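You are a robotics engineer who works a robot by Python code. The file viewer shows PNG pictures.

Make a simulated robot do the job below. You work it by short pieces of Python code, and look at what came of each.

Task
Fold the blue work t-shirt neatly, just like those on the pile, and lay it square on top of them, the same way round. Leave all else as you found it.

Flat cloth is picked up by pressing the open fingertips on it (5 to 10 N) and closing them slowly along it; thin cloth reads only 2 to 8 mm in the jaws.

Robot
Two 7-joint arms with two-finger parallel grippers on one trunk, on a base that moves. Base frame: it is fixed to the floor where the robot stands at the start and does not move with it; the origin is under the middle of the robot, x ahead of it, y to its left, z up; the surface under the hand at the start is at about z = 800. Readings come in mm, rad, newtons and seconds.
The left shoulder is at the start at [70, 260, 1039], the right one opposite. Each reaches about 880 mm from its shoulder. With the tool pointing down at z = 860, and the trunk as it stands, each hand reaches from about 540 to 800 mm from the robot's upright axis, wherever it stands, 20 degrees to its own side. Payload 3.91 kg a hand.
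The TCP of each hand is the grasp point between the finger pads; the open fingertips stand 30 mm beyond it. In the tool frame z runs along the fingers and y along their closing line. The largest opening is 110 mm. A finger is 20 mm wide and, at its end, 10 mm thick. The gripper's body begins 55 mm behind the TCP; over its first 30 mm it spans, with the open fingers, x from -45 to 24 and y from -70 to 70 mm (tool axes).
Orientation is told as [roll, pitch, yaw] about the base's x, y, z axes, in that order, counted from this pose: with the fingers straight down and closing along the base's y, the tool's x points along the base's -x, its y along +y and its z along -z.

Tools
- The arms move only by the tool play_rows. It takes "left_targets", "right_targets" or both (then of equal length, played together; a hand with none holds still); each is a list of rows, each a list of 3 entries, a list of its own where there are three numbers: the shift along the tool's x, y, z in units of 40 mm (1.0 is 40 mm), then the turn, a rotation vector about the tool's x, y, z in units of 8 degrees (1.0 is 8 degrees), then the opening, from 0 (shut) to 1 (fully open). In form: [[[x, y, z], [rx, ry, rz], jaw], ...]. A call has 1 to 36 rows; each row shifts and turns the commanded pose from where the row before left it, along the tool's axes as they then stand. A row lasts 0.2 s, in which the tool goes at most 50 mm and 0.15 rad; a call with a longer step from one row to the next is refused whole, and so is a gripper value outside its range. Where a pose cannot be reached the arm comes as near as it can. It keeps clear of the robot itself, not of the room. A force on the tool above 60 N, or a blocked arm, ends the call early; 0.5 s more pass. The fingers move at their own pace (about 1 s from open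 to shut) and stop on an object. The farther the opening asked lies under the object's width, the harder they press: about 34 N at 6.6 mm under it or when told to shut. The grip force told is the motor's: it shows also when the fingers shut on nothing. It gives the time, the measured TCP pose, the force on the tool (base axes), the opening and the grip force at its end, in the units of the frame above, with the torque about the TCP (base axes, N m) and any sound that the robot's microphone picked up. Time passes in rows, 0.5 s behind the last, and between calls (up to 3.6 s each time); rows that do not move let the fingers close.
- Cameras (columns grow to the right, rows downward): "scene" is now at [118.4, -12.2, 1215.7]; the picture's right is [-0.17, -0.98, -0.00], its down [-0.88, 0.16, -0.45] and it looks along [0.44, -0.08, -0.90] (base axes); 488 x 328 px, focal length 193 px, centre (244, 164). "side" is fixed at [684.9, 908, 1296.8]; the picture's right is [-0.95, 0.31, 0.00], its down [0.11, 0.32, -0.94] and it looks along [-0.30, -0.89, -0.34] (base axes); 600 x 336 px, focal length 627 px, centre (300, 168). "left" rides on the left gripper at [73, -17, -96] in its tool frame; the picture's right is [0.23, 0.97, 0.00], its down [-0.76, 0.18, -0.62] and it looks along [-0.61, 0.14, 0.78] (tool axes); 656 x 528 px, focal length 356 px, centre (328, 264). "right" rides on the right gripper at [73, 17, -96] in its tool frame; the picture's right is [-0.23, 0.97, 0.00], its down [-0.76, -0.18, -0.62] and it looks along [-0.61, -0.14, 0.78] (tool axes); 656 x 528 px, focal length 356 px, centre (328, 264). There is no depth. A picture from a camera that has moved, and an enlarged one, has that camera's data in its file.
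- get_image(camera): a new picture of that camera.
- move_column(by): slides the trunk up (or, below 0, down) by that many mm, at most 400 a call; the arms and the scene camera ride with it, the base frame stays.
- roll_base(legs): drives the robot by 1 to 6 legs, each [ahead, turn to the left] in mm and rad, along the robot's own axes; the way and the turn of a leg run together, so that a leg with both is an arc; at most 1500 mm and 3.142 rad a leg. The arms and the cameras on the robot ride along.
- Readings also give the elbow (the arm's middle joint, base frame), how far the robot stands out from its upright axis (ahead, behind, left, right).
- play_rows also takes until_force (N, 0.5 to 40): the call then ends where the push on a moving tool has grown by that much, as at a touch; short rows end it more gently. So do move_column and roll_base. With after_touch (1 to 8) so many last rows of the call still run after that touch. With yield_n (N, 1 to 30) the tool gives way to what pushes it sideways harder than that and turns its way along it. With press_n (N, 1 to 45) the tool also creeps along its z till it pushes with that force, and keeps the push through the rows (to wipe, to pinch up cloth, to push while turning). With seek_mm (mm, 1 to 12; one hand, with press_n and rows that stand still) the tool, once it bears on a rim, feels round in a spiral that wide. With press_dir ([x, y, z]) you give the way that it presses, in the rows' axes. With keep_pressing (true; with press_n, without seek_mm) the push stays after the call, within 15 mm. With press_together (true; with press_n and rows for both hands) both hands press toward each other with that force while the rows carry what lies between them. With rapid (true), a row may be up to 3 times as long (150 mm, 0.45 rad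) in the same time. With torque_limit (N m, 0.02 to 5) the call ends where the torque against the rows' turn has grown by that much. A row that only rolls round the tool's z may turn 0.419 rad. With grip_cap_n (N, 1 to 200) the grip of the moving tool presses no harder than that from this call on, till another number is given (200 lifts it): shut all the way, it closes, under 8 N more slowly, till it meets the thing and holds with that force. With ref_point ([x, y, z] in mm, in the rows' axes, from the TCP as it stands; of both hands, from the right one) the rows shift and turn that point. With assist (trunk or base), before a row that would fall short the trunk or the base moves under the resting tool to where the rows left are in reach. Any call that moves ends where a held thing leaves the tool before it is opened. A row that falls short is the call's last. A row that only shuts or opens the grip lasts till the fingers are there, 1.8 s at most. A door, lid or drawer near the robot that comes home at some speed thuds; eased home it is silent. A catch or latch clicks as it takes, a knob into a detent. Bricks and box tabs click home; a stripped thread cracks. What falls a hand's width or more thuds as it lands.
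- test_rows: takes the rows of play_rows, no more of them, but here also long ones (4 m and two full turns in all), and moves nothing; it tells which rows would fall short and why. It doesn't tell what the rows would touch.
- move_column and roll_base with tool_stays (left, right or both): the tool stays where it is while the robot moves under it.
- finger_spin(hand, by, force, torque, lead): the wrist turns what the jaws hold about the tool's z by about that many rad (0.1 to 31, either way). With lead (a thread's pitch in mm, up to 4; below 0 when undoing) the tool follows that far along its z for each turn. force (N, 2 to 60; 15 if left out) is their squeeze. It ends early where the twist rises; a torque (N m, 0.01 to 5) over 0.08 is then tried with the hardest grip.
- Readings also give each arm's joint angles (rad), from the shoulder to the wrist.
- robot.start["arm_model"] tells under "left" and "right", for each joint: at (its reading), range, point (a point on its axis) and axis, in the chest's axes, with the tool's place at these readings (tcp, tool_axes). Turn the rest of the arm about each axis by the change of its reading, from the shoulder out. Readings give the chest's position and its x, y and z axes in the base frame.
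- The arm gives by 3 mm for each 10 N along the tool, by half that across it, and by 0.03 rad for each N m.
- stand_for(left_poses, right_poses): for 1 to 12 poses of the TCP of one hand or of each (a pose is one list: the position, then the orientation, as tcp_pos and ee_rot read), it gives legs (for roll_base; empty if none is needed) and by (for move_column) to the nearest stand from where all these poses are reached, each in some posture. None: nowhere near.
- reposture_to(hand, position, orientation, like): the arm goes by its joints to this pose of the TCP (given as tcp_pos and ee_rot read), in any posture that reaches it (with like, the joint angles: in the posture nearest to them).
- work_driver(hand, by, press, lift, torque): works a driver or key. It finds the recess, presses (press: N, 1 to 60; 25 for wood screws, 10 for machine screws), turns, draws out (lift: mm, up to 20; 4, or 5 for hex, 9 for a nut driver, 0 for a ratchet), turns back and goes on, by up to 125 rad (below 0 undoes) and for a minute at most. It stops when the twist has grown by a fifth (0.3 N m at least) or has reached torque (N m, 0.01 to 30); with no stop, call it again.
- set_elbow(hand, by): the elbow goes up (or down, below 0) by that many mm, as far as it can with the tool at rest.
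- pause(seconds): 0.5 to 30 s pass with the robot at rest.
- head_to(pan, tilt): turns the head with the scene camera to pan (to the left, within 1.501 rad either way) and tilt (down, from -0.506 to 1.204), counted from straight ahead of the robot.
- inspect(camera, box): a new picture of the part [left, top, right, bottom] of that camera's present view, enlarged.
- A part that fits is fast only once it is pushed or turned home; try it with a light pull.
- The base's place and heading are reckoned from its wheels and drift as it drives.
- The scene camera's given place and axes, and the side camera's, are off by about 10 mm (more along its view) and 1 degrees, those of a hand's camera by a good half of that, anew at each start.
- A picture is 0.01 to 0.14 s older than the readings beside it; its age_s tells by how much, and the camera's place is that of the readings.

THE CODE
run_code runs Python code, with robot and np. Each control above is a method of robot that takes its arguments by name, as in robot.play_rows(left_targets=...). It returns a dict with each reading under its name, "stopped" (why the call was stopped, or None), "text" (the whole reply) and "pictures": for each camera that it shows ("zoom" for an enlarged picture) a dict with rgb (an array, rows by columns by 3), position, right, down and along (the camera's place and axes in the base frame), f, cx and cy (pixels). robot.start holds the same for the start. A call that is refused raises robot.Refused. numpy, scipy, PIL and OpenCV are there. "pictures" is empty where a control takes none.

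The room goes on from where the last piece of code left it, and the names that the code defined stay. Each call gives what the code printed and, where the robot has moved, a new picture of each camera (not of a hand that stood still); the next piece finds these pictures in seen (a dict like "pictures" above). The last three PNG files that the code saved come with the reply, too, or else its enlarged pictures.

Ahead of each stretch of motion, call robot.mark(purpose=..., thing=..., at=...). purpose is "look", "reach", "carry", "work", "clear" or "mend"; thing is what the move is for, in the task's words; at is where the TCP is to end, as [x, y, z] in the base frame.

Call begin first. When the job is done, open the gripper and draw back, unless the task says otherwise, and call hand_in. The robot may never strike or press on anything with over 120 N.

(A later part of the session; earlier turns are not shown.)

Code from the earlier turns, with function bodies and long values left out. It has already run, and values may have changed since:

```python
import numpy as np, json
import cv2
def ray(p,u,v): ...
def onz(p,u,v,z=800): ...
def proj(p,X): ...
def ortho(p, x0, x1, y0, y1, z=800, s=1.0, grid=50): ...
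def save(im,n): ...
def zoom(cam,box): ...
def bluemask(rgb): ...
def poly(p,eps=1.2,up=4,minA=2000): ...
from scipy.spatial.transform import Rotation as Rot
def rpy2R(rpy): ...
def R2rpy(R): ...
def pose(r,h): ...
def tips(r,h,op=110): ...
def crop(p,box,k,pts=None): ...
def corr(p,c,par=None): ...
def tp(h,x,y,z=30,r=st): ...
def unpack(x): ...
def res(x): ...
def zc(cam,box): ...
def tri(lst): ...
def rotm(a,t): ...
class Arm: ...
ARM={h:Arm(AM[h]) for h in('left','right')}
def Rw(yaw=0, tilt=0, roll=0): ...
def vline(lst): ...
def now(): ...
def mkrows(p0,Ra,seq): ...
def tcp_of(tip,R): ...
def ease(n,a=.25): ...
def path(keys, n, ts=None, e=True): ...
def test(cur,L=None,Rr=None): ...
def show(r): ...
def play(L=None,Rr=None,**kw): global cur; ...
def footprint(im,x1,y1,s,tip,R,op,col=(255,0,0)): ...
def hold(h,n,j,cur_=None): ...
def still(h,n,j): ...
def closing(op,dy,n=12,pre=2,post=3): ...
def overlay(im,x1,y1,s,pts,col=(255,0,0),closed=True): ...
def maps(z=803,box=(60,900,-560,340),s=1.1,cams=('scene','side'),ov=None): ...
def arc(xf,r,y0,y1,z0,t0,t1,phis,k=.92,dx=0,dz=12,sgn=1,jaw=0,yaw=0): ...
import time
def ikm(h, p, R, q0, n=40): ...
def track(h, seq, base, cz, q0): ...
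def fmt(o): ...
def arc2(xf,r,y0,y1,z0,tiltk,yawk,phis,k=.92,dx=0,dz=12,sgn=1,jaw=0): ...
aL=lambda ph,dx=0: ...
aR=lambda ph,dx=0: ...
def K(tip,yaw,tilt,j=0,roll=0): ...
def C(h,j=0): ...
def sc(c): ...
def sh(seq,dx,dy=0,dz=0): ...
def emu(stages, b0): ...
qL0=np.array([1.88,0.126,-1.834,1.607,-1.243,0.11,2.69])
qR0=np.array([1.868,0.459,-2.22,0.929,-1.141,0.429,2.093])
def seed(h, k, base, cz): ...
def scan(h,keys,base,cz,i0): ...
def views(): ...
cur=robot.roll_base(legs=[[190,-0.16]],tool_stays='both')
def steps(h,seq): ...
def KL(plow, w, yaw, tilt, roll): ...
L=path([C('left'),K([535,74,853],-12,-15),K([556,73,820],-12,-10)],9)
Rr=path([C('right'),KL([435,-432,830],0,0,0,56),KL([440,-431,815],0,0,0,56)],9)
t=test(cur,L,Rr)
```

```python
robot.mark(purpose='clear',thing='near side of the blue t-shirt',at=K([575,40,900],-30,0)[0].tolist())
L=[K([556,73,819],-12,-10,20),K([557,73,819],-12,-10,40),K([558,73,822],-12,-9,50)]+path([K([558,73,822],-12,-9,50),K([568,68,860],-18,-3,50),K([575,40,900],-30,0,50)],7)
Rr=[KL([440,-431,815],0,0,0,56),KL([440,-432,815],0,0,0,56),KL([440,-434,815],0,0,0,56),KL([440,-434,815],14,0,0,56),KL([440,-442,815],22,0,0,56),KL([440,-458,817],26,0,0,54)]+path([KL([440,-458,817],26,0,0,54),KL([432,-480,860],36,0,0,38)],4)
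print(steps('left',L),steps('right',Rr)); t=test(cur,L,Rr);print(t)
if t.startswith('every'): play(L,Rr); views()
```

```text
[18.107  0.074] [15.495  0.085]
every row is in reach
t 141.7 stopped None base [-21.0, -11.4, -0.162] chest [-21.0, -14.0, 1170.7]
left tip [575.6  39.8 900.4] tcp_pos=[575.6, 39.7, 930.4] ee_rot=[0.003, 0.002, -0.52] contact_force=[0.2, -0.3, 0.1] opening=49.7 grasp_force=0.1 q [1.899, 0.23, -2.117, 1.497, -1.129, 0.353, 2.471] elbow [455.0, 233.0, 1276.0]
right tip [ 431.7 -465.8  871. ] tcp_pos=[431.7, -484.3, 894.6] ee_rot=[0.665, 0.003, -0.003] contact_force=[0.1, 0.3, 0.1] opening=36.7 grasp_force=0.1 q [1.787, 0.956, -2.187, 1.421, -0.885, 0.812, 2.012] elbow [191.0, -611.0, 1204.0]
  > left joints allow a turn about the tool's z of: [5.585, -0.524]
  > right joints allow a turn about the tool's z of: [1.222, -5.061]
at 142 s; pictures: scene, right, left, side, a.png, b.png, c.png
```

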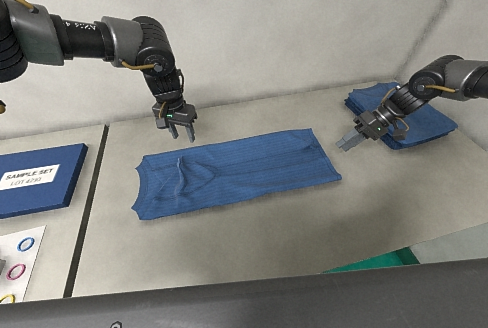

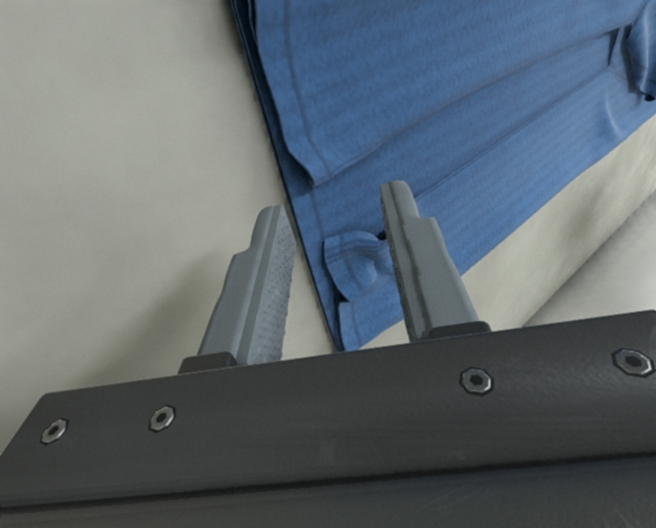

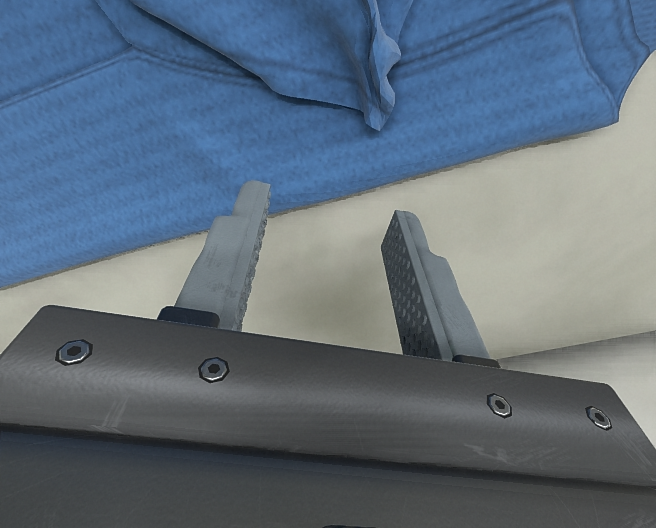

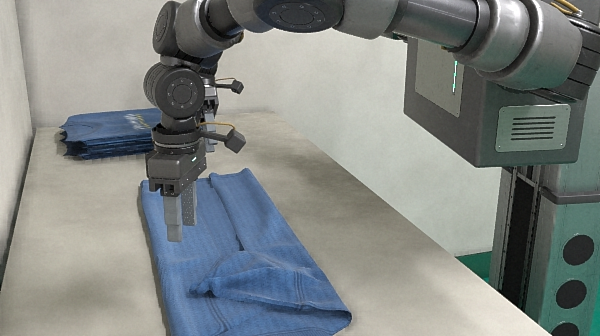

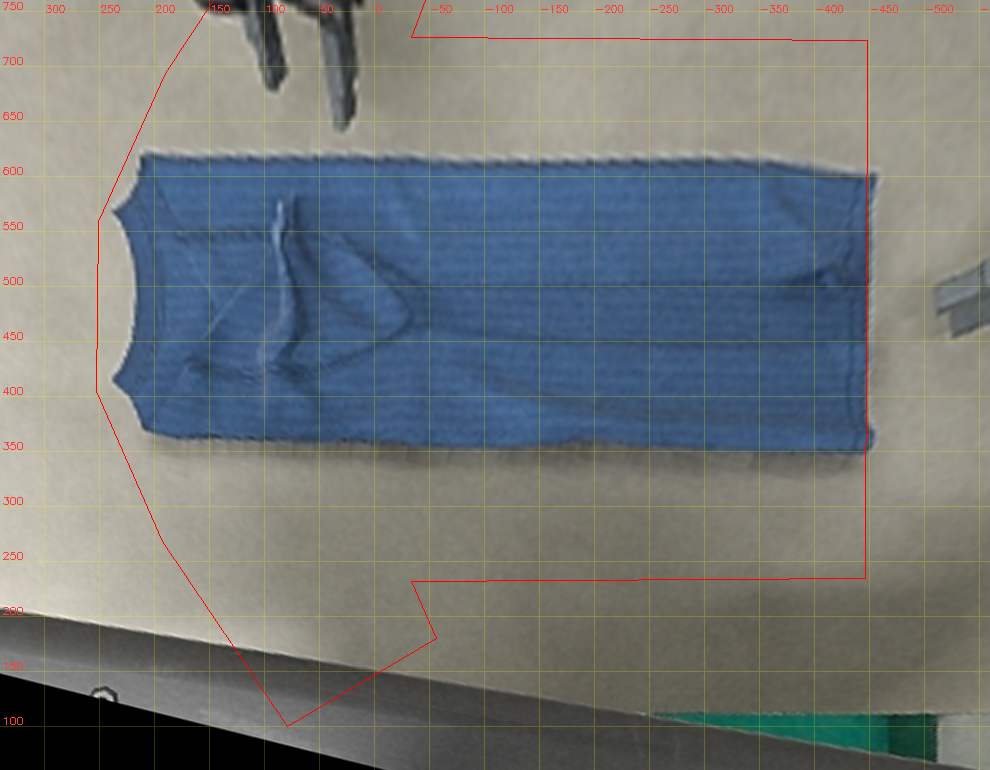

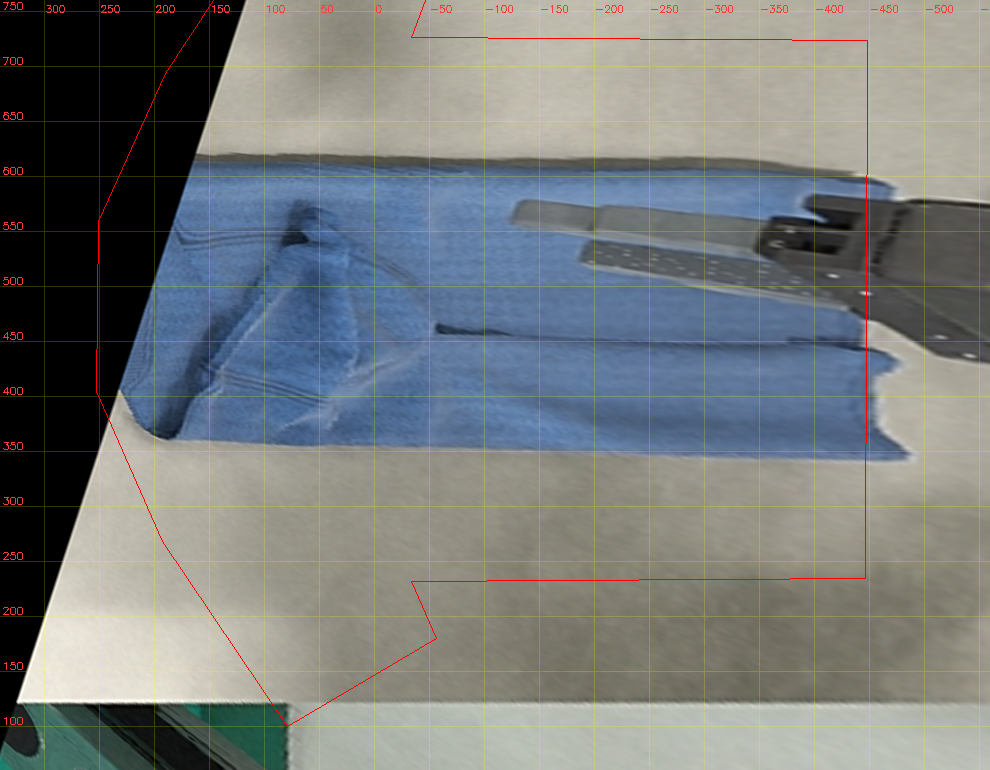

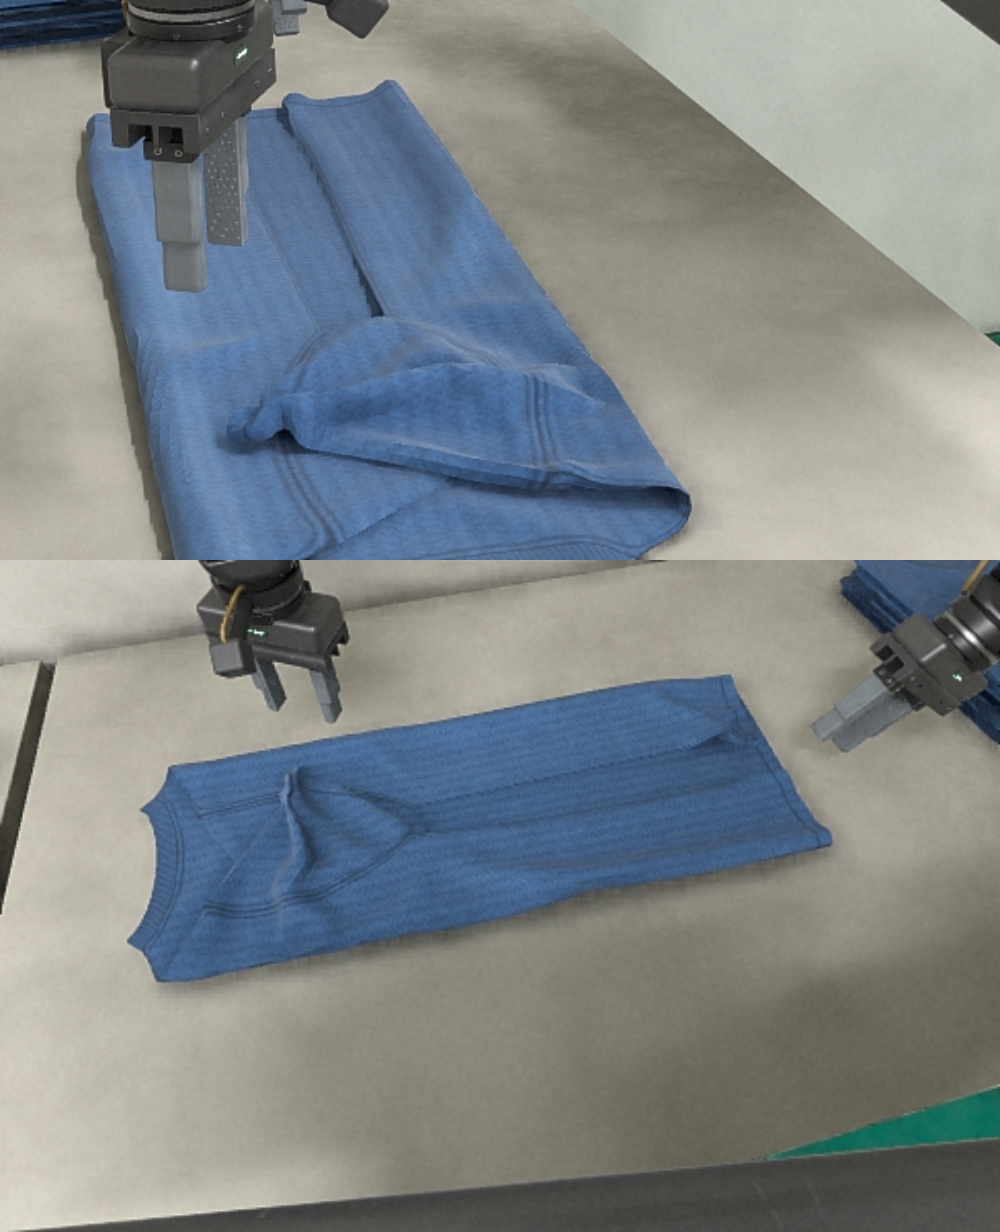

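```python
ZA=zc('side',[180,235,340,325]); ZB=zc('left',[200,0,480,225]); ZE=zc('scene',[150,145,240,205])
save(np.vstack([cv2.resize(ZA['rgb'],(1200,672)),np.hstack([ZB['rgb'],np.pad(ZE['rgb'],((0,200),(0,56),(0,0)))])]),'a.png')
save(cv2.resize(zoom('right',[540,0,656,120])['rgb'],None,fx=1.5,fy=1.5),'b.png')
```

```text
at 142 s; pictures: a.png, b.png
```

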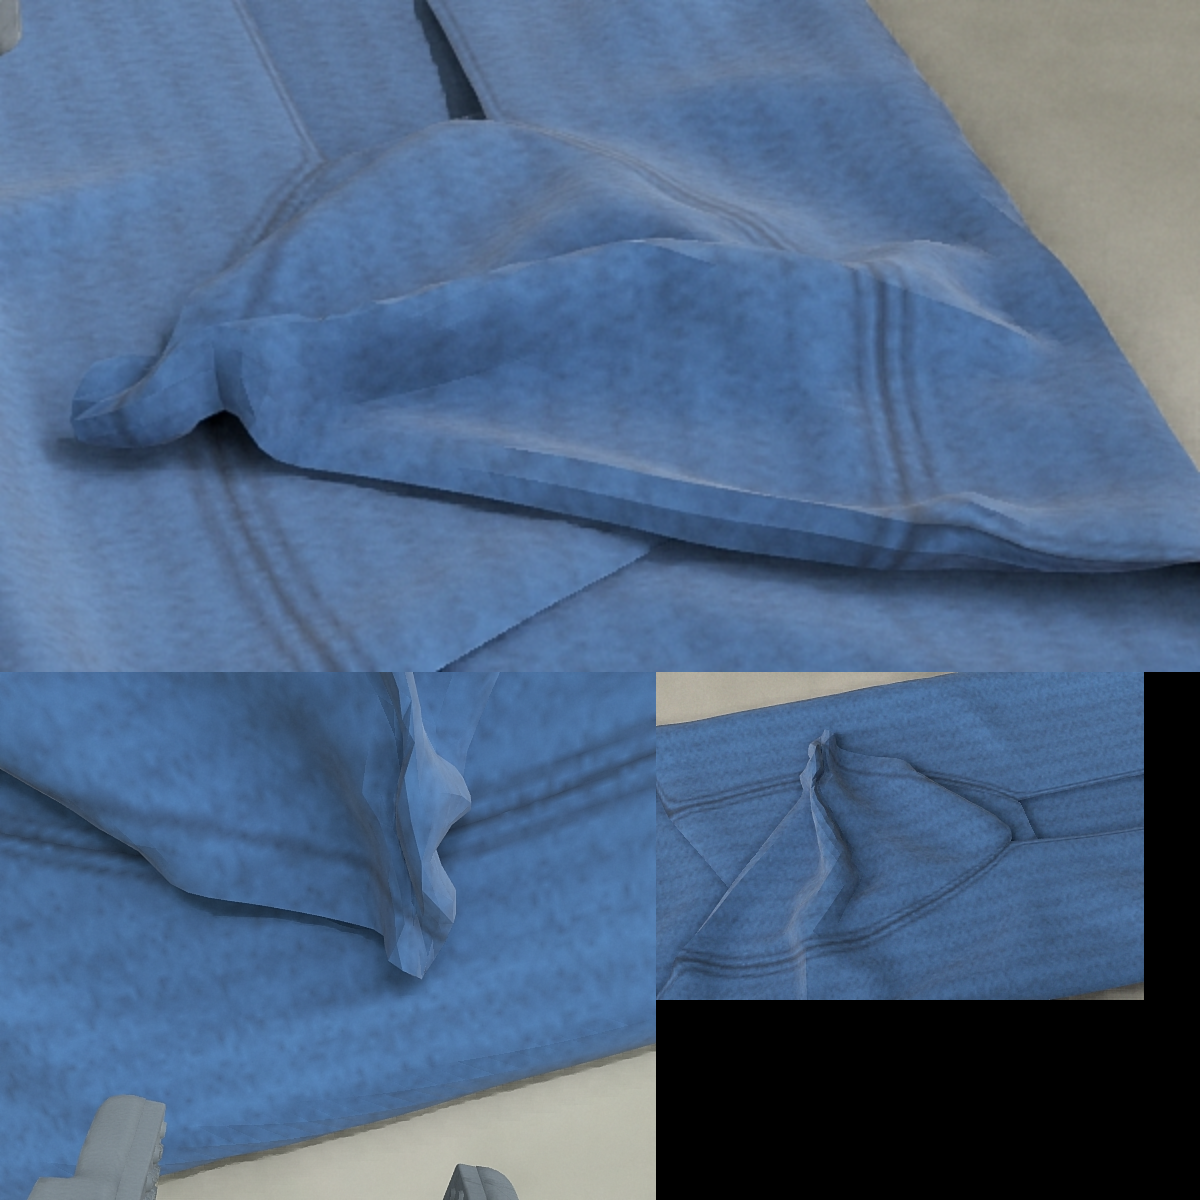

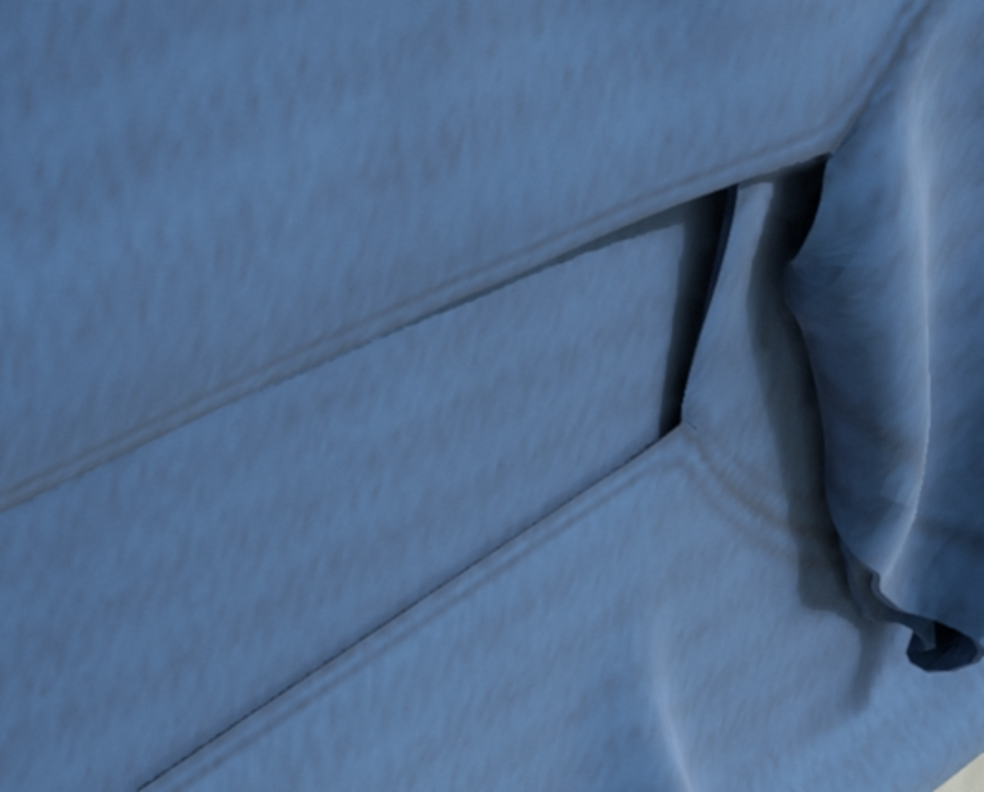

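```python
robot.mark(purpose='work',thing='smooth the ridge in the near sleeve of the blue t-shirt',at=K([478,62,812],-14,0)[0].tolist())
L=path([C('left',50),K([510,56,880],-20,0,70),K([478,62,845],-14,0,74),K([478,62,817],-14,0,74)],9)
t=test(cur,L+[K([474,46,808],-14,0,108)]);print(t)
if t.startswith('every'):
    play(L)
    rows=[[[0,0,0],[0,0,0],74/110]]*6+[[[0,-17/8/40,0],[0,0,0],(74+34*(i+1)/8)/110] for i in range(8)]+[[[0,0,0],[0,0,0],108/110]]*1
    cur=robot.play_rows(left_targets=rows,press_n=2.5); show(cur); views()
```

```text
every row is in reach
t 144.4 stopped None base [-21.0, -11.4, -0.162] chest [-20.9, -14.0, 1170.9]
left tip [477.7  62.4 816.7] tcp_pos=[477.7, 62.3, 846.7] ee_rot=[0.002, 0.002, -0.25] contact_force=[0.2, 0.1, -0.1] opening=73.6 grasp_force=0.1 q [1.717, 0.351, -2.03, 1.883, -1.143, 0.012, 2.988] elbow [465.0, 275.0, 1211.0]
right tip [ 431.8 -465.6  871. ] tcp_pos=[431.8, -484.2, 894.6] ee_rot=[0.667, 0.003, -0.004] contact_force=[0.0, 0.4, 0.4] opening=36.7 grasp_force=0.1 q [1.785, 0.956, -2.187, 1.421, -0.885, 0.812, 2.012] elbow [191.0, -611.0, 1204.0]
  > left joints allow a turn about the tool's z of: [6.109, 0.0]
t 147.7 stopped None base [-21.0, -11.4, -0.162] chest [-21.1, -13.8, 1170.9]
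left tip [473.9  46.2 808.3] tcp_pos=[473.9, 46.1, 838.3] ee_rot=[0.003, 0.002, -0.248] contact_force=[0.4, 0.8, 1.5] opening=107.9 grasp_force=0.1 q [1.693, 0.307, -2.021, 1.857, -1.147, 0.0, 3.009] elbow [468.0, 258.0, 1202.0]
right tip [ 431.7 -465.5  871.1] tcp_pos=[431.7, -484.0, 894.7] ee_rot=[0.665, 0.003, -0.004] contact_force=[-0.1, 0.5, 0.5] opening=36.7 grasp_force=0.0 q [1.785, 0.956, -2.187, 1.421, -0.885, 0.812, 2.011] elbow [191.0, -611.0, 1204.0]
  > left joints allow a turn about the tool's z of: [6.109, 0.0]
at 148 s; pictures: scene, left, side, a.png, b.png, c.png
```

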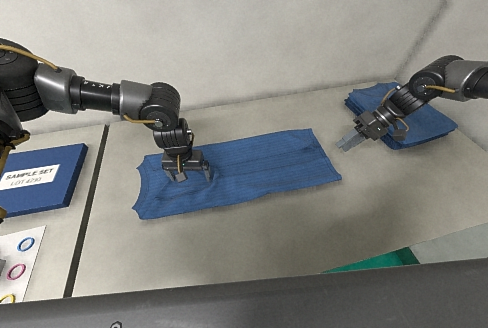

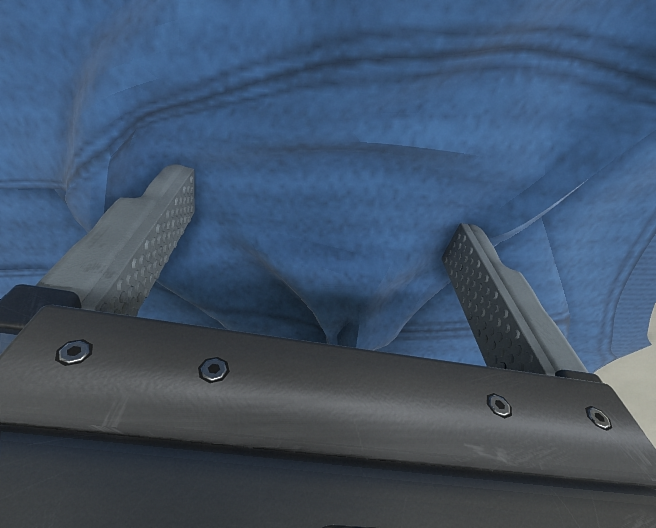

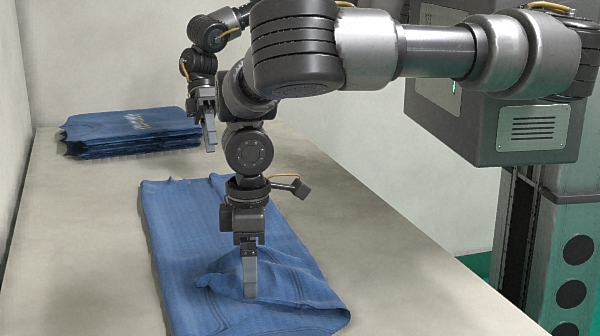

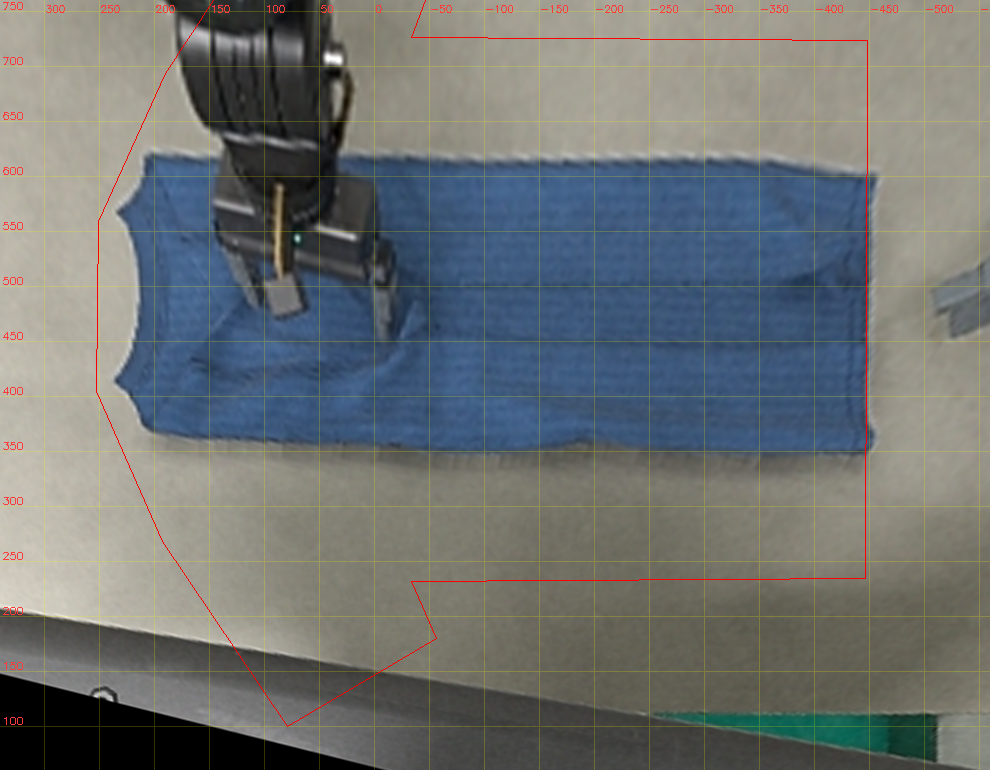

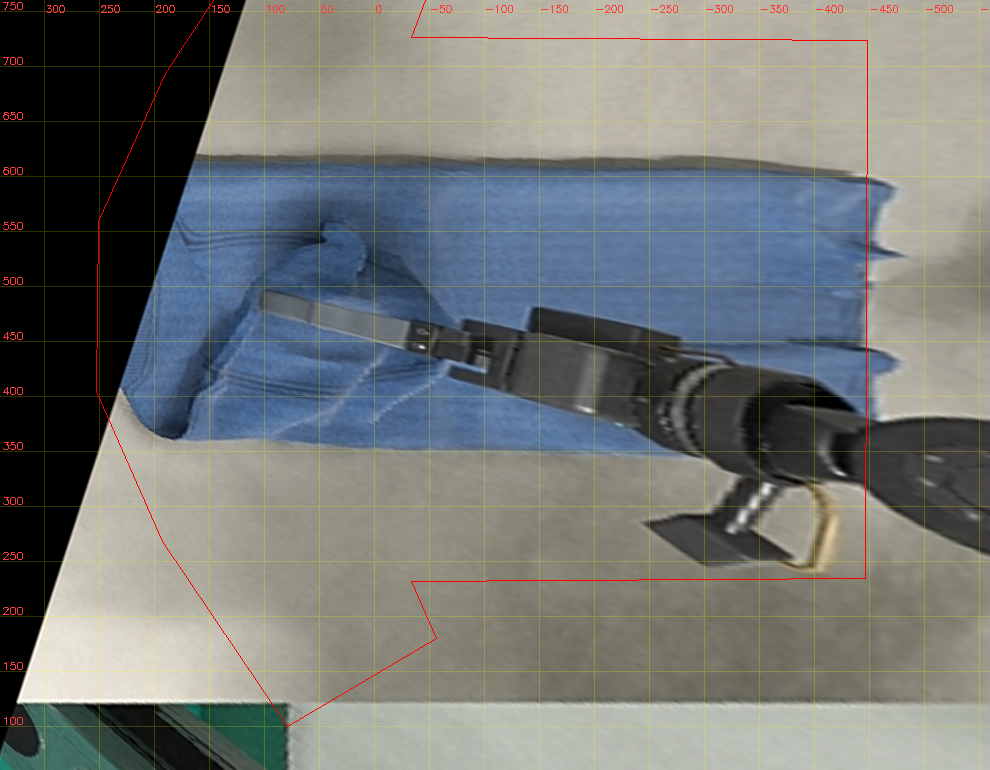

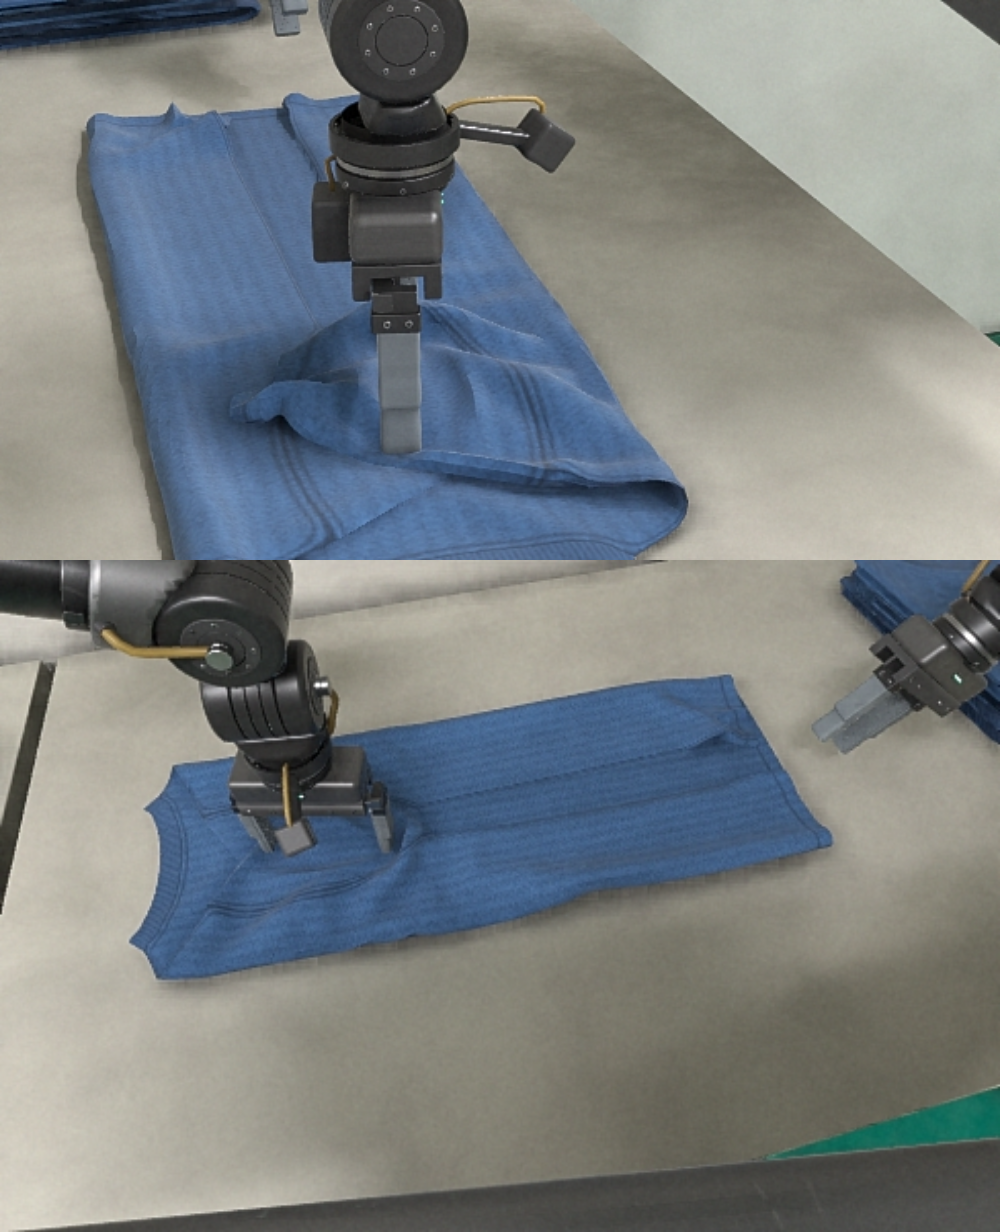

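```python
def segd(a,b,c,d):
    s=np.linspace(0,1,9)[:,None];P=a+(b-a)*s;Q=c+(d-c)*s
    return np.linalg.norm(P[:,None]-Q[None],axis=2).min()
def caps(h,q):
    x,R,P,A=ARM[h].fk(q); sy=-17 if h=='left' else 17
    return [(P[1],P[3],58),(P[3],P[4],52),(P[4],P[5],52),(P[5],x-90*R[:,2],48),(x-70*R[:,2]-55*R[:,1],x-70*R[:,2]+55*R[:,1],28),(x+R@[75,sy,-100],x+R@[80,sy,-110],24)]
def gap(ql,qr): return min(segd(a,b,c,d)-r1-r2 for a,b,r1 in caps('left',ql) for c,d,r2 in caps('right',qr))
def HL(y,z,t,x=575): return K([x,y,z],-90,-t)
def HR(y,z,t,x=375,yaw=90): return K([x,y,z],yaw,t if yaw>0 else -t)
def best(y,z,t,bases,cz,yaw):
    o=[]
    for b in bases:
        kl,kr=HL(y,z,t),HR(y,z,t,yaw=yaw)
        a=track('left',[kl],b,cz,seed('left',kl,b,cz))[0];c=track('right',[kr],b,cz,seed('right',kr,b,cz))[0]
        m=min(a[0],c[0])
        o.append('     -     ' if m<0 else f'{m:4.2f}/{gap(a[2],c[2]):4.0f}  ')
    return ''.join(o)
t0=time.time()
for bxy in((20,-40),(30,-150)):
  hs=(-60,-50,-40,-30,-20,-10,0,10,20);bases=[(*bxy,h) for h in hs]
  for yaw in (90,-90):
    print(bxy,'yawR',yaw,''.join(f'{h:^11d}' for h in hs))
    for y,z,t in((-435,812,45),(-435,812,25),(-435,812,0),(-420,1150,0),(-280,1140,-10),(-130,980,-25),(-50,835,-45),(20,835,-45),(20,835,-20)):
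        print(f'{y:5d}{z:5d}{t:4d}     ',best(y,z,t,bases,1170,yaw))
print(time.time()-t0)
```

```text
(20, -40) yawR 90     -60        -50        -40        -30        -20        -10         0         10         20     
 -435  812  45           -          -          -          -          -          -          -          -          -     
 -435  812  25           -          -          -          -          -          -          -          -          -     
 -435  812   0      0.03/  34  0.27/  34       -          -          -          -          -          -          -     
 -420 1150   0           -          -          -          -          -          -          -          -          -     
 -280 1140 -10           -     0.01/  34  0.19/  34  0.35/  34  0.19/  31       -          -          -          -     
 -130  980 -25           -          -          -          -          -     0.09/  34  0.23/  34  0.18/  34       -     
  -50  835 -45           -          -          -          -          -          -          -          -     0.05/  34  
   20  835 -45           -          -          -          -          -          -          -          -          -     
   20  835 -20           -          -          -          -          -          -          -     0.07/  34  0.19/  22  
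(20, -40) yawR -90     -60        -50        -40        -30        -20        -10         0         10         20     
 -435  812  45           -          -          -          -          -          -          -          -          -     
 -435  812  25           -          -          -          -          -          -          -          -          -     
 -435  812   0           -          -          -          -          -          -          -          -          -     
 -420 1150   0           -          -          -          -          -          -          -          -          -     
 -280 1140 -10           -          -          -          -          -          -          -          -          -     
 -130  980 -25           -          -          -          -          -          -          -          -          -     
  -50  835 -45           -          -          -          -          -          -          -          -          -     
   20  835 -45           -          -          -          -          -          -          -          -          -     
   20  835 -20           -          -          -          -          -          -          -          -          -     
(30, -150) yawR 90     -60        -50        -40        -30        -20        -10         0         10         20     
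 -435  812  45           -          -          -          -          -          -          -          -          -     
 -435  812  25      0.10/  34  0.10/  34       -          -          -          -          -          -          -     
 -435  812   0           -     0.16/  34  0.33/  34  0.25/  34       -          -          -          -          -     
 -420 1150   0           -     0.16/  34  0.21/  34  0.04/  13       -          -          -          -          -     
 -280 1140 -10           -          -     0.02/  34  0.17/  34  0.32/  34  0.30/  34  0.05/  18       -          -     
 -130  980 -25           -          -          -          -          -          -          -     0.14/  34  0.21/  34  
  -50  835 -45           -          -          -          -          -          -          -          -          -     
   20  835 -45           -          -          -          -          -          -          -          -          -     
   20  835 -20           -          -          -          -          -          -          -          -          -     
(30, -150) yawR -90     -60        -50        -40        -30        -20        -10         0         10         20     
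 -435  812  45           -          -          -          -          -          -          -          -          -     
 -435  812  25           -          -          -          -          -          -          -          -          -     
 -435  812   0           -          -          -          -          -          -          -          -          -     
 -420 1150   0           -          -          -          -          -          -          -          -          -     
 -280 1140 -10           -          -          -          -          -          -          -          -          -     
 -130  980 -25           -          -          -          -          -          -          -          -          -     
  -50  835 -45           -          -          -          -          -          -          -          -          -     
   20  835 -45           -          -          -          -          -          -          -          -          -     
   20  835 -20           -          -          -          -          -          -          -          -          -     
30.542123794555664
at 148 s; pictures: none, as the robot has not moved
```

```python
t0=time.time()
def HL(y,z,t,x=572): return K([x,y,z],-90,-t)
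def HR(y,z,t,x=372,yaw=90): return K([x,y,z],yaw,t if yaw>0 else -t)
for bxy,cz in(((35,-190),1170),((35,-190),1290),((0,-190),1170)):
    hs=(-55,-45,-35,-25,-15,-5,5,15,25,35);bases=[(*bxy,h) for h in hs]
    print(bxy,cz,'     ',''.join(f'{h:^11d}' for h in hs))
    for y,z,t in((-434,812,30),(-434,812,20),(-434,1050,10),(-434,1250,0),(-400,1150,0),(-300,1040,-10),(-210,940,-20),(-150,880,-30),(-100,835,-40),(-50,835,-40)):
        print(f'{y:5d}{z:5d}{t:4d}      ',best(y,z,t,bases,cz,90))
print(time.time()-t0)
```

```text
(35, -190) 1170           -55        -45        -35        -25        -15        -5          5         15         25         35     
 -434  812  30       0.13/  34  0.02/  34       -          -          -          -          -          -          -          -     
 -434  812  20       0.19/  34  0.22/  34  0.11/  34       -          -          -          -          -          -          -     
 -434 1050  10       0.16/  34  0.22/  34  0.20/  34       -          -          -          -          -          -          -     
 -434 1250   0       0.01/  29       -          -          -          -          -          -          -          -          -     
 -400 1150   0       0.03/  34  0.21/  34  0.28/  34  0.22/  25       -          -          -          -          -          -     
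 -300 1040 -10            -          -     0.03/  34  0.18/  34  0.32/  34  0.28/  34  0.04/  34       -          -          -     
 -210  940 -20            -          -          -          -          -     0.05/  34  0.19/  34  0.20/  34       -          -     
 -150  880 -30            -          -          -          -          -          -          -     0.07/  34  0.18/  29       -     
 -100  835 -40            -          -          -          -          -          -          -          -          -     0.03/ -31  
  -50  835 -40            -          -          -          -          -          -          -          -          -     0.07/ -34  
(35, -190) 1290           -55        -45        -35        -25        -15        -5          5         15         25         35     
 -434  812  30       0.15/  34       -          -          -          -          -          -          -          -          -     
 -434  812  20       0.15/  34  0.23/  34       -          -          -          -          -          -          -          -     
 -434 1050  10       0.14/  34  0.29/  34  0.28/  34  0.03/  34       -          -          -          -          -          -     
 -434 1250   0       0.07/  34  0.26/  34  0.28/  34  0.12/  22       -          -          -          -          -          -     
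 -400 1150   0       0.02/  34  0.19/  34  0.36/  34  0.33/  34  0.05/  34       -          -          -          -          -     
 -300 1040 -10            -          -          -     0.11/  34  0.24/  34  0.24/  34  0.06/  34       -          -          -     
 -210  940 -20            -          -          -          -          -     0.00/  34  0.13/  34  0.18/  34       -          -     
 -150  880 -30            -          -          -          -          -          -          -     0.03/  34  0.10/   0       -     
 -100  835 -40            -          -          -          -          -          -          -          -          -          -     
  -50  835 -40            -          -          -          -          -          -          -          -          -          -     
(0, -190) 1170           -55        -45        -35        -25        -15        -5          5         15         25         35     
 -434  812  30       0.09/  34       -          -          -          -          -          -          -          -          -     
 -434  812  20       0.09/  34  0.18/  34       -          -          -          -          -          -          -          -     
 -434 1050  10       0.05/  34  0.17/  34  0.10/  29       -          -          -          -          -          -          -     
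 -434 1250   0            -          -          -          -          -          -          -          -          -          -     
 -400 1150   0            -     0.11/  34  0.21/  33  0.07/   5       -          -          -          -          -          -     
 -300 1040 -10            -          -          -     0.14/  34  0.30/  34  0.25/  34       -          -          -          -     
 -210  940 -20            -          -          -          -          -     0.06/  34  0.21/  34  0.11/  31       -          -     
 -150  880 -30            -          -          -          -          -          -          -     0.09/  34  0.06/  -6       -     
 -100  835 -40            -          -          -          -          -          -          -          -     0.00/  -8       -     
  -50  835 -40            -          -          -          -          -          -          -          -          -          -     
23.399590969085693
at 148 s; pictures: none, as the robot has not moved
```

```python
t0=time.time()
def KX(tip,yaw,lean=0,j=0):
    # lean>0: fingers point toward +y (turn about the base x)
    R=Rot.from_euler('x',lean,degrees=True).as_matrix()@Rw(yaw,0); return (tcp_of(tip,R),R,j)
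def HL(y,z,t,x=575,j=0): return KX([x,y,z],-160,t,j)
def HR(y,z,t,x=370,yaw=160,j=0): return KX([x,y,z],160,t,j)
def seed(h,k,base,cz):
    A=ARM[h];q=(qL0 if h=='left' else qR0).copy()
    x,R,_,_=A.fk(q);B=Rot.from_euler('z',base[2],degrees=True).as_matrix()
    Rl=B.T@k[1]; yaw=np.degrees(np.arctan2(-Rl[0,1],Rl[1,1]))
    if h=='left' and yaw>40: yaw-=360
    if h=='right' and yaw<-40: yaw+=360
    y0=np.degrees(np.arctan2(-R[0,1],R[1,1]))
    p0=B@x+[base[0],base[1],cz]
    km=((p0+k[0])/2,B@Rw((yaw+y0)/2,0),0)
    return track(h,path([(p0,B@R,0),km,k],8,e=False),base,cz,q)[-1][2]
for bxy,cz in(((25,-100),1170),((25,-100),1270),((35,-60),1200)):
    hs=(-55,-45,-35,-25,-15,-5,5,15,25);bases=[(*bxy,h) for h in hs]
    print(bxy,cz,'     ',''.join(f'{h:^11d}' for h in hs))
    for y,z,t in((-420,803,0),(-420,1050,0),(-420,1200,0),(-340,1150,0),(-260,1070,0),(-180,990,0),(-100,910,0),(-20,835,0),(-20,835,-15),(40,835,0)):
        print(f'{y:5d}{z:5d}{t:4d}      ',best(y,z,t,bases,cz,160))
print(time.time()-t0)
```

```text
(25, -100) 1170           -55        -45        -35        -25        -15        -5          5         15         25     
 -420  803   0       0.11/  70  0.30/  70  0.27/  68       -          -          -          -          -          -     
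 -420 1050   0       0.13/  70  0.29/  60  0.21/  42       -          -          -          -          -          -     
 -420 1200   0       0.05/  35       -          -          -          -          -          -          -          -     
 -340 1150   0       0.04/  58  0.22/  51  0.22/  38  0.05/  14       -          -          -          -          -     
 -260 1070   0            -     0.10/  70  0.27/  66  0.36/  58  0.19/  42       -          -          -          -     
 -180  990   0            -          -     0.05/  70  0.21/  70  0.35/  70  0.21/  58       -          -          -     
 -100  910   0            -          -          -          -     0.12/  70  0.26/  70  0.19/  53       -          -     
  -20  835   0            -          -          -          -          -     0.06/  70  0.20/  56  0.13/  27       -     
  -20  835 -15            -          -          -          -          -          -     0.01/  70  0.16/  47  0.03/  -3  
   40  835   0            -          -          -          -          -          -     0.07/  59  0.22/  32       -     
(25, -100) 1270           -55        -45        -35        -25        -15        -5          5         15         25     
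 -420  803   0       0.10/  70  0.29/  70  0.16/  48       -          -          -          -          -          -     
 -420 1050   0       0.13/  70  0.33/  70  0.28/  64       -          -          -          -          -          -     
 -420 1200   0       0.12/  61  0.23/  50  0.06/  25       -          -          -          -          -          -     
 -340 1150   0       0.04/  70  0.23/  70  0.34/  62  0.21/  47       -          -          -          -          -     
 -260 1070   0            -     0.06/  70  0.22/  70  0.37/  70  0.24/  65       -          -          -          -     
 -180  990   0            -          -     0.01/  70  0.16/  70  0.30/  70  0.22/  65       -          -          -     
 -100  910   0            -          -          -          -     0.10/  70  0.22/  69  0.18/  46       -          -     
  -20  835   0            -          -          -          -          -     0.06/  70  0.19/  51  0.08/  10       -     
  -20  835 -15            -          -          -          -          -          -          -     0.14/  30       -     
   40  835   0            -          -          -          -          -          -     0.07/  52  0.21/  20       -     
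(35, -60) 1200           -55        -45        -35        -25        -15        -5          5         15         25     
 -420  803   0       0.18/  70  0.37/  70  0.05/  41       -          -          -          -          -          -     
 -420 1050   0       0.20/  70  0.28/  59  0.05/  34       -          -          -          -          -          -     
 -420 1200   0       0.08/  38       -          -          -          -          -          -          -          -     
 -340 1150   0       0.11/  62  0.26/  54  0.23/  40       -          -          -          -          -          -     
 -260 1070   0       0.01/  70  0.18/  70  0.35/  70  0.36/  60  0.08/  43       -          -          -          -     
 -180  990   0            -          -     0.14/  70  0.29/  70  0.30/  70  0.11/  59       -          -          -     
 -100  910   0            -          -          -     0.06/  70  0.20/  70  0.32/  69  0.09/  50       -          -     
  -20  835   0            -          -          -          -     0.00/  70  0.13/  70  0.26/  51  0.03/  20       -     
  -20  835 -15            -          -          -          -          -          -     0.08/  70  0.21/  47       -     
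   40  835   0            -          -          -          -          -     0.00/  70  0.14/  59  0.19/  31       -     
14.129953861236572
at 148 s; pictures: none, as the robot has not moved
```

```python
def basepose(r=None):
    r=r or cur; c=r['chest position']; a=np.array(r['chest axes'])[0]; return (c[0],c[1],np.degrees(np.arctan2(a[1],a[0])))
def tonow(k,b):
    # the pose that rides to k when the base goes to b
    n=basepose(); D=Rot.from_euler('z',n[2]-b[2],degrees=True).as_matrix()
    return (D@(k[0]-[b[0],b[1],0])+[n[0],n[1],0],D@k[1],k[2])
print(basepose())
Bn=(37,-53,-45)
kl=tonow(HL(-420,885,0,j=36),Bn);kr=tonow(HR(-420,885,0,j=36),Bn)
L=path([C('left',108),K([485,44,865],-25,0,100),K([560,25,895],-75,0,60),kl],30,ts=[0,.15,.55,1])
Rr=path([C('right',36),K([425,-400,900],55,0,36,roll=10),K([430,-260,905],125,0,36),kr],30,ts=[0,.31,.66,1],e=False)
print(steps('left',L),steps('right',Rr)); t=test(cur,L,Rr);print(t)
```

```text
(-21.1, -13.8, np.float64(-9.392619347627154))
[12.344  0.089] [15.148  0.121]
every row is in reach
at 148 s; pictures: scene, side
```

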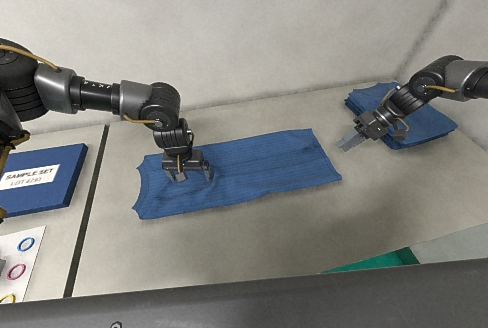

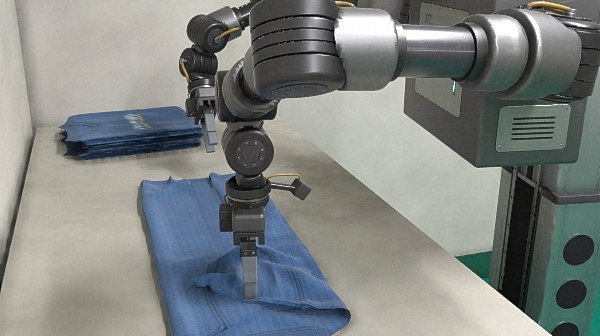

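```python
robot.mark(purpose='reach',thing='hem of the blue t-shirt, both corners',at=HL(-420,803,0)[0].tolist())
L=path([C('left',108),K([475,46,842],-16,0,108),K([505,40,878],-42,0,90),K([570,22,895],-85,0,60),kl],27,ts=[0,.1,.3,.62,1],e=False)
Rr=path([C('right',36),K([425,-400,900],55,0,36,roll=10),K([430,-260,905],125,0,36),kr],27,ts=[0,.31,.66,1],e=False)
print(steps('left',L),steps('right',Rr)); t=test(cur,L,Rr);print(t)
if t.startswith('every'):
    play(L,Rr)
    cur=robot.roll_base(legs=[[0,-0.24],[70,-0.38]]); show(cur)
    a=ortho(sc('left'),520,700,-500,-340,z=810,s=3,grid=20)
    b=ortho(sc('right'),300,480,-500,-340,z=810,s=3,grid=20)
    save(np.hstack([a,b]),'a.png')
    a=ortho(sc('scene'),60,760,-560,340,z=808,s=1.1); save(a,'b.png')
```

```text
[14.064  0.087] [16.827  0.134]
every row is in reach
t 153.8 stopped None base [-21.0, -11.4, -0.162] chest [-20.9, -14.0, 1170.4]
left tip [629.8   1.5 884.4] tcp_pos=[629.9, 1.7, 914.4] ee_rot=[0.002, -0.007, -2.166] contact_force=[-0.2, -0.2, -0.3] opening=35.9 grasp_force=0.1 q [1.847, 0.04, -2.264, 1.121, -1.045, 0.538, 0.698] elbow [454.0, 162.0, 1255.0]
right tip [ 462.4 -119.1  885.4] tcp_pos=[462.5, -119.1, 915.4] ee_rot=[0.0, -0.003, -2.864] contact_force=[0.3, 0.0, 0.5] opening=36.7 grasp_force=0.2 q [1.963, -0.028, -2.15, 1.698, -0.942, 0.321, -0.3] elbow [362.0, -304.0, 1299.0]
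  > left joints allow a turn about the tool's z of: [3.84, -2.443]
  > right joints allow a turn about the tool's z of: [3.316, -2.793]
t 156.8 stopped None base [35.1, -55.9, -0.785] chest [35.2, -51.2, 1170.4]
left tip [ 573.3 -418.7  884.6] tcp_pos=[573.3, -418.6, 914.6] ee_rot=[0.002, -0.002, -2.796] contact_force=[-0.1, -0.3, 0.0] opening=35.9 grasp_force=0.1 q [1.847, 0.035, -2.267, 1.115, -1.047, 0.539, 0.689] elbow [522.0, -187.0, 1255.0]
right tip [ 366.7 -418.6  885.6] tcp_pos=[366.8, -418.6, 915.6] ee_rot=[0.0, -0.002, 2.794] contact_force=[0.4, -0.1, 0.5] opening=36.7 grasp_force=0.1 q [1.962, -0.026, -2.149, 1.698, -0.942, 0.319, -0.298] elbow [177.0, -511.0, 1299.0]
at 157 s; pictures: scene, right, left, side, a.png, b.png
```

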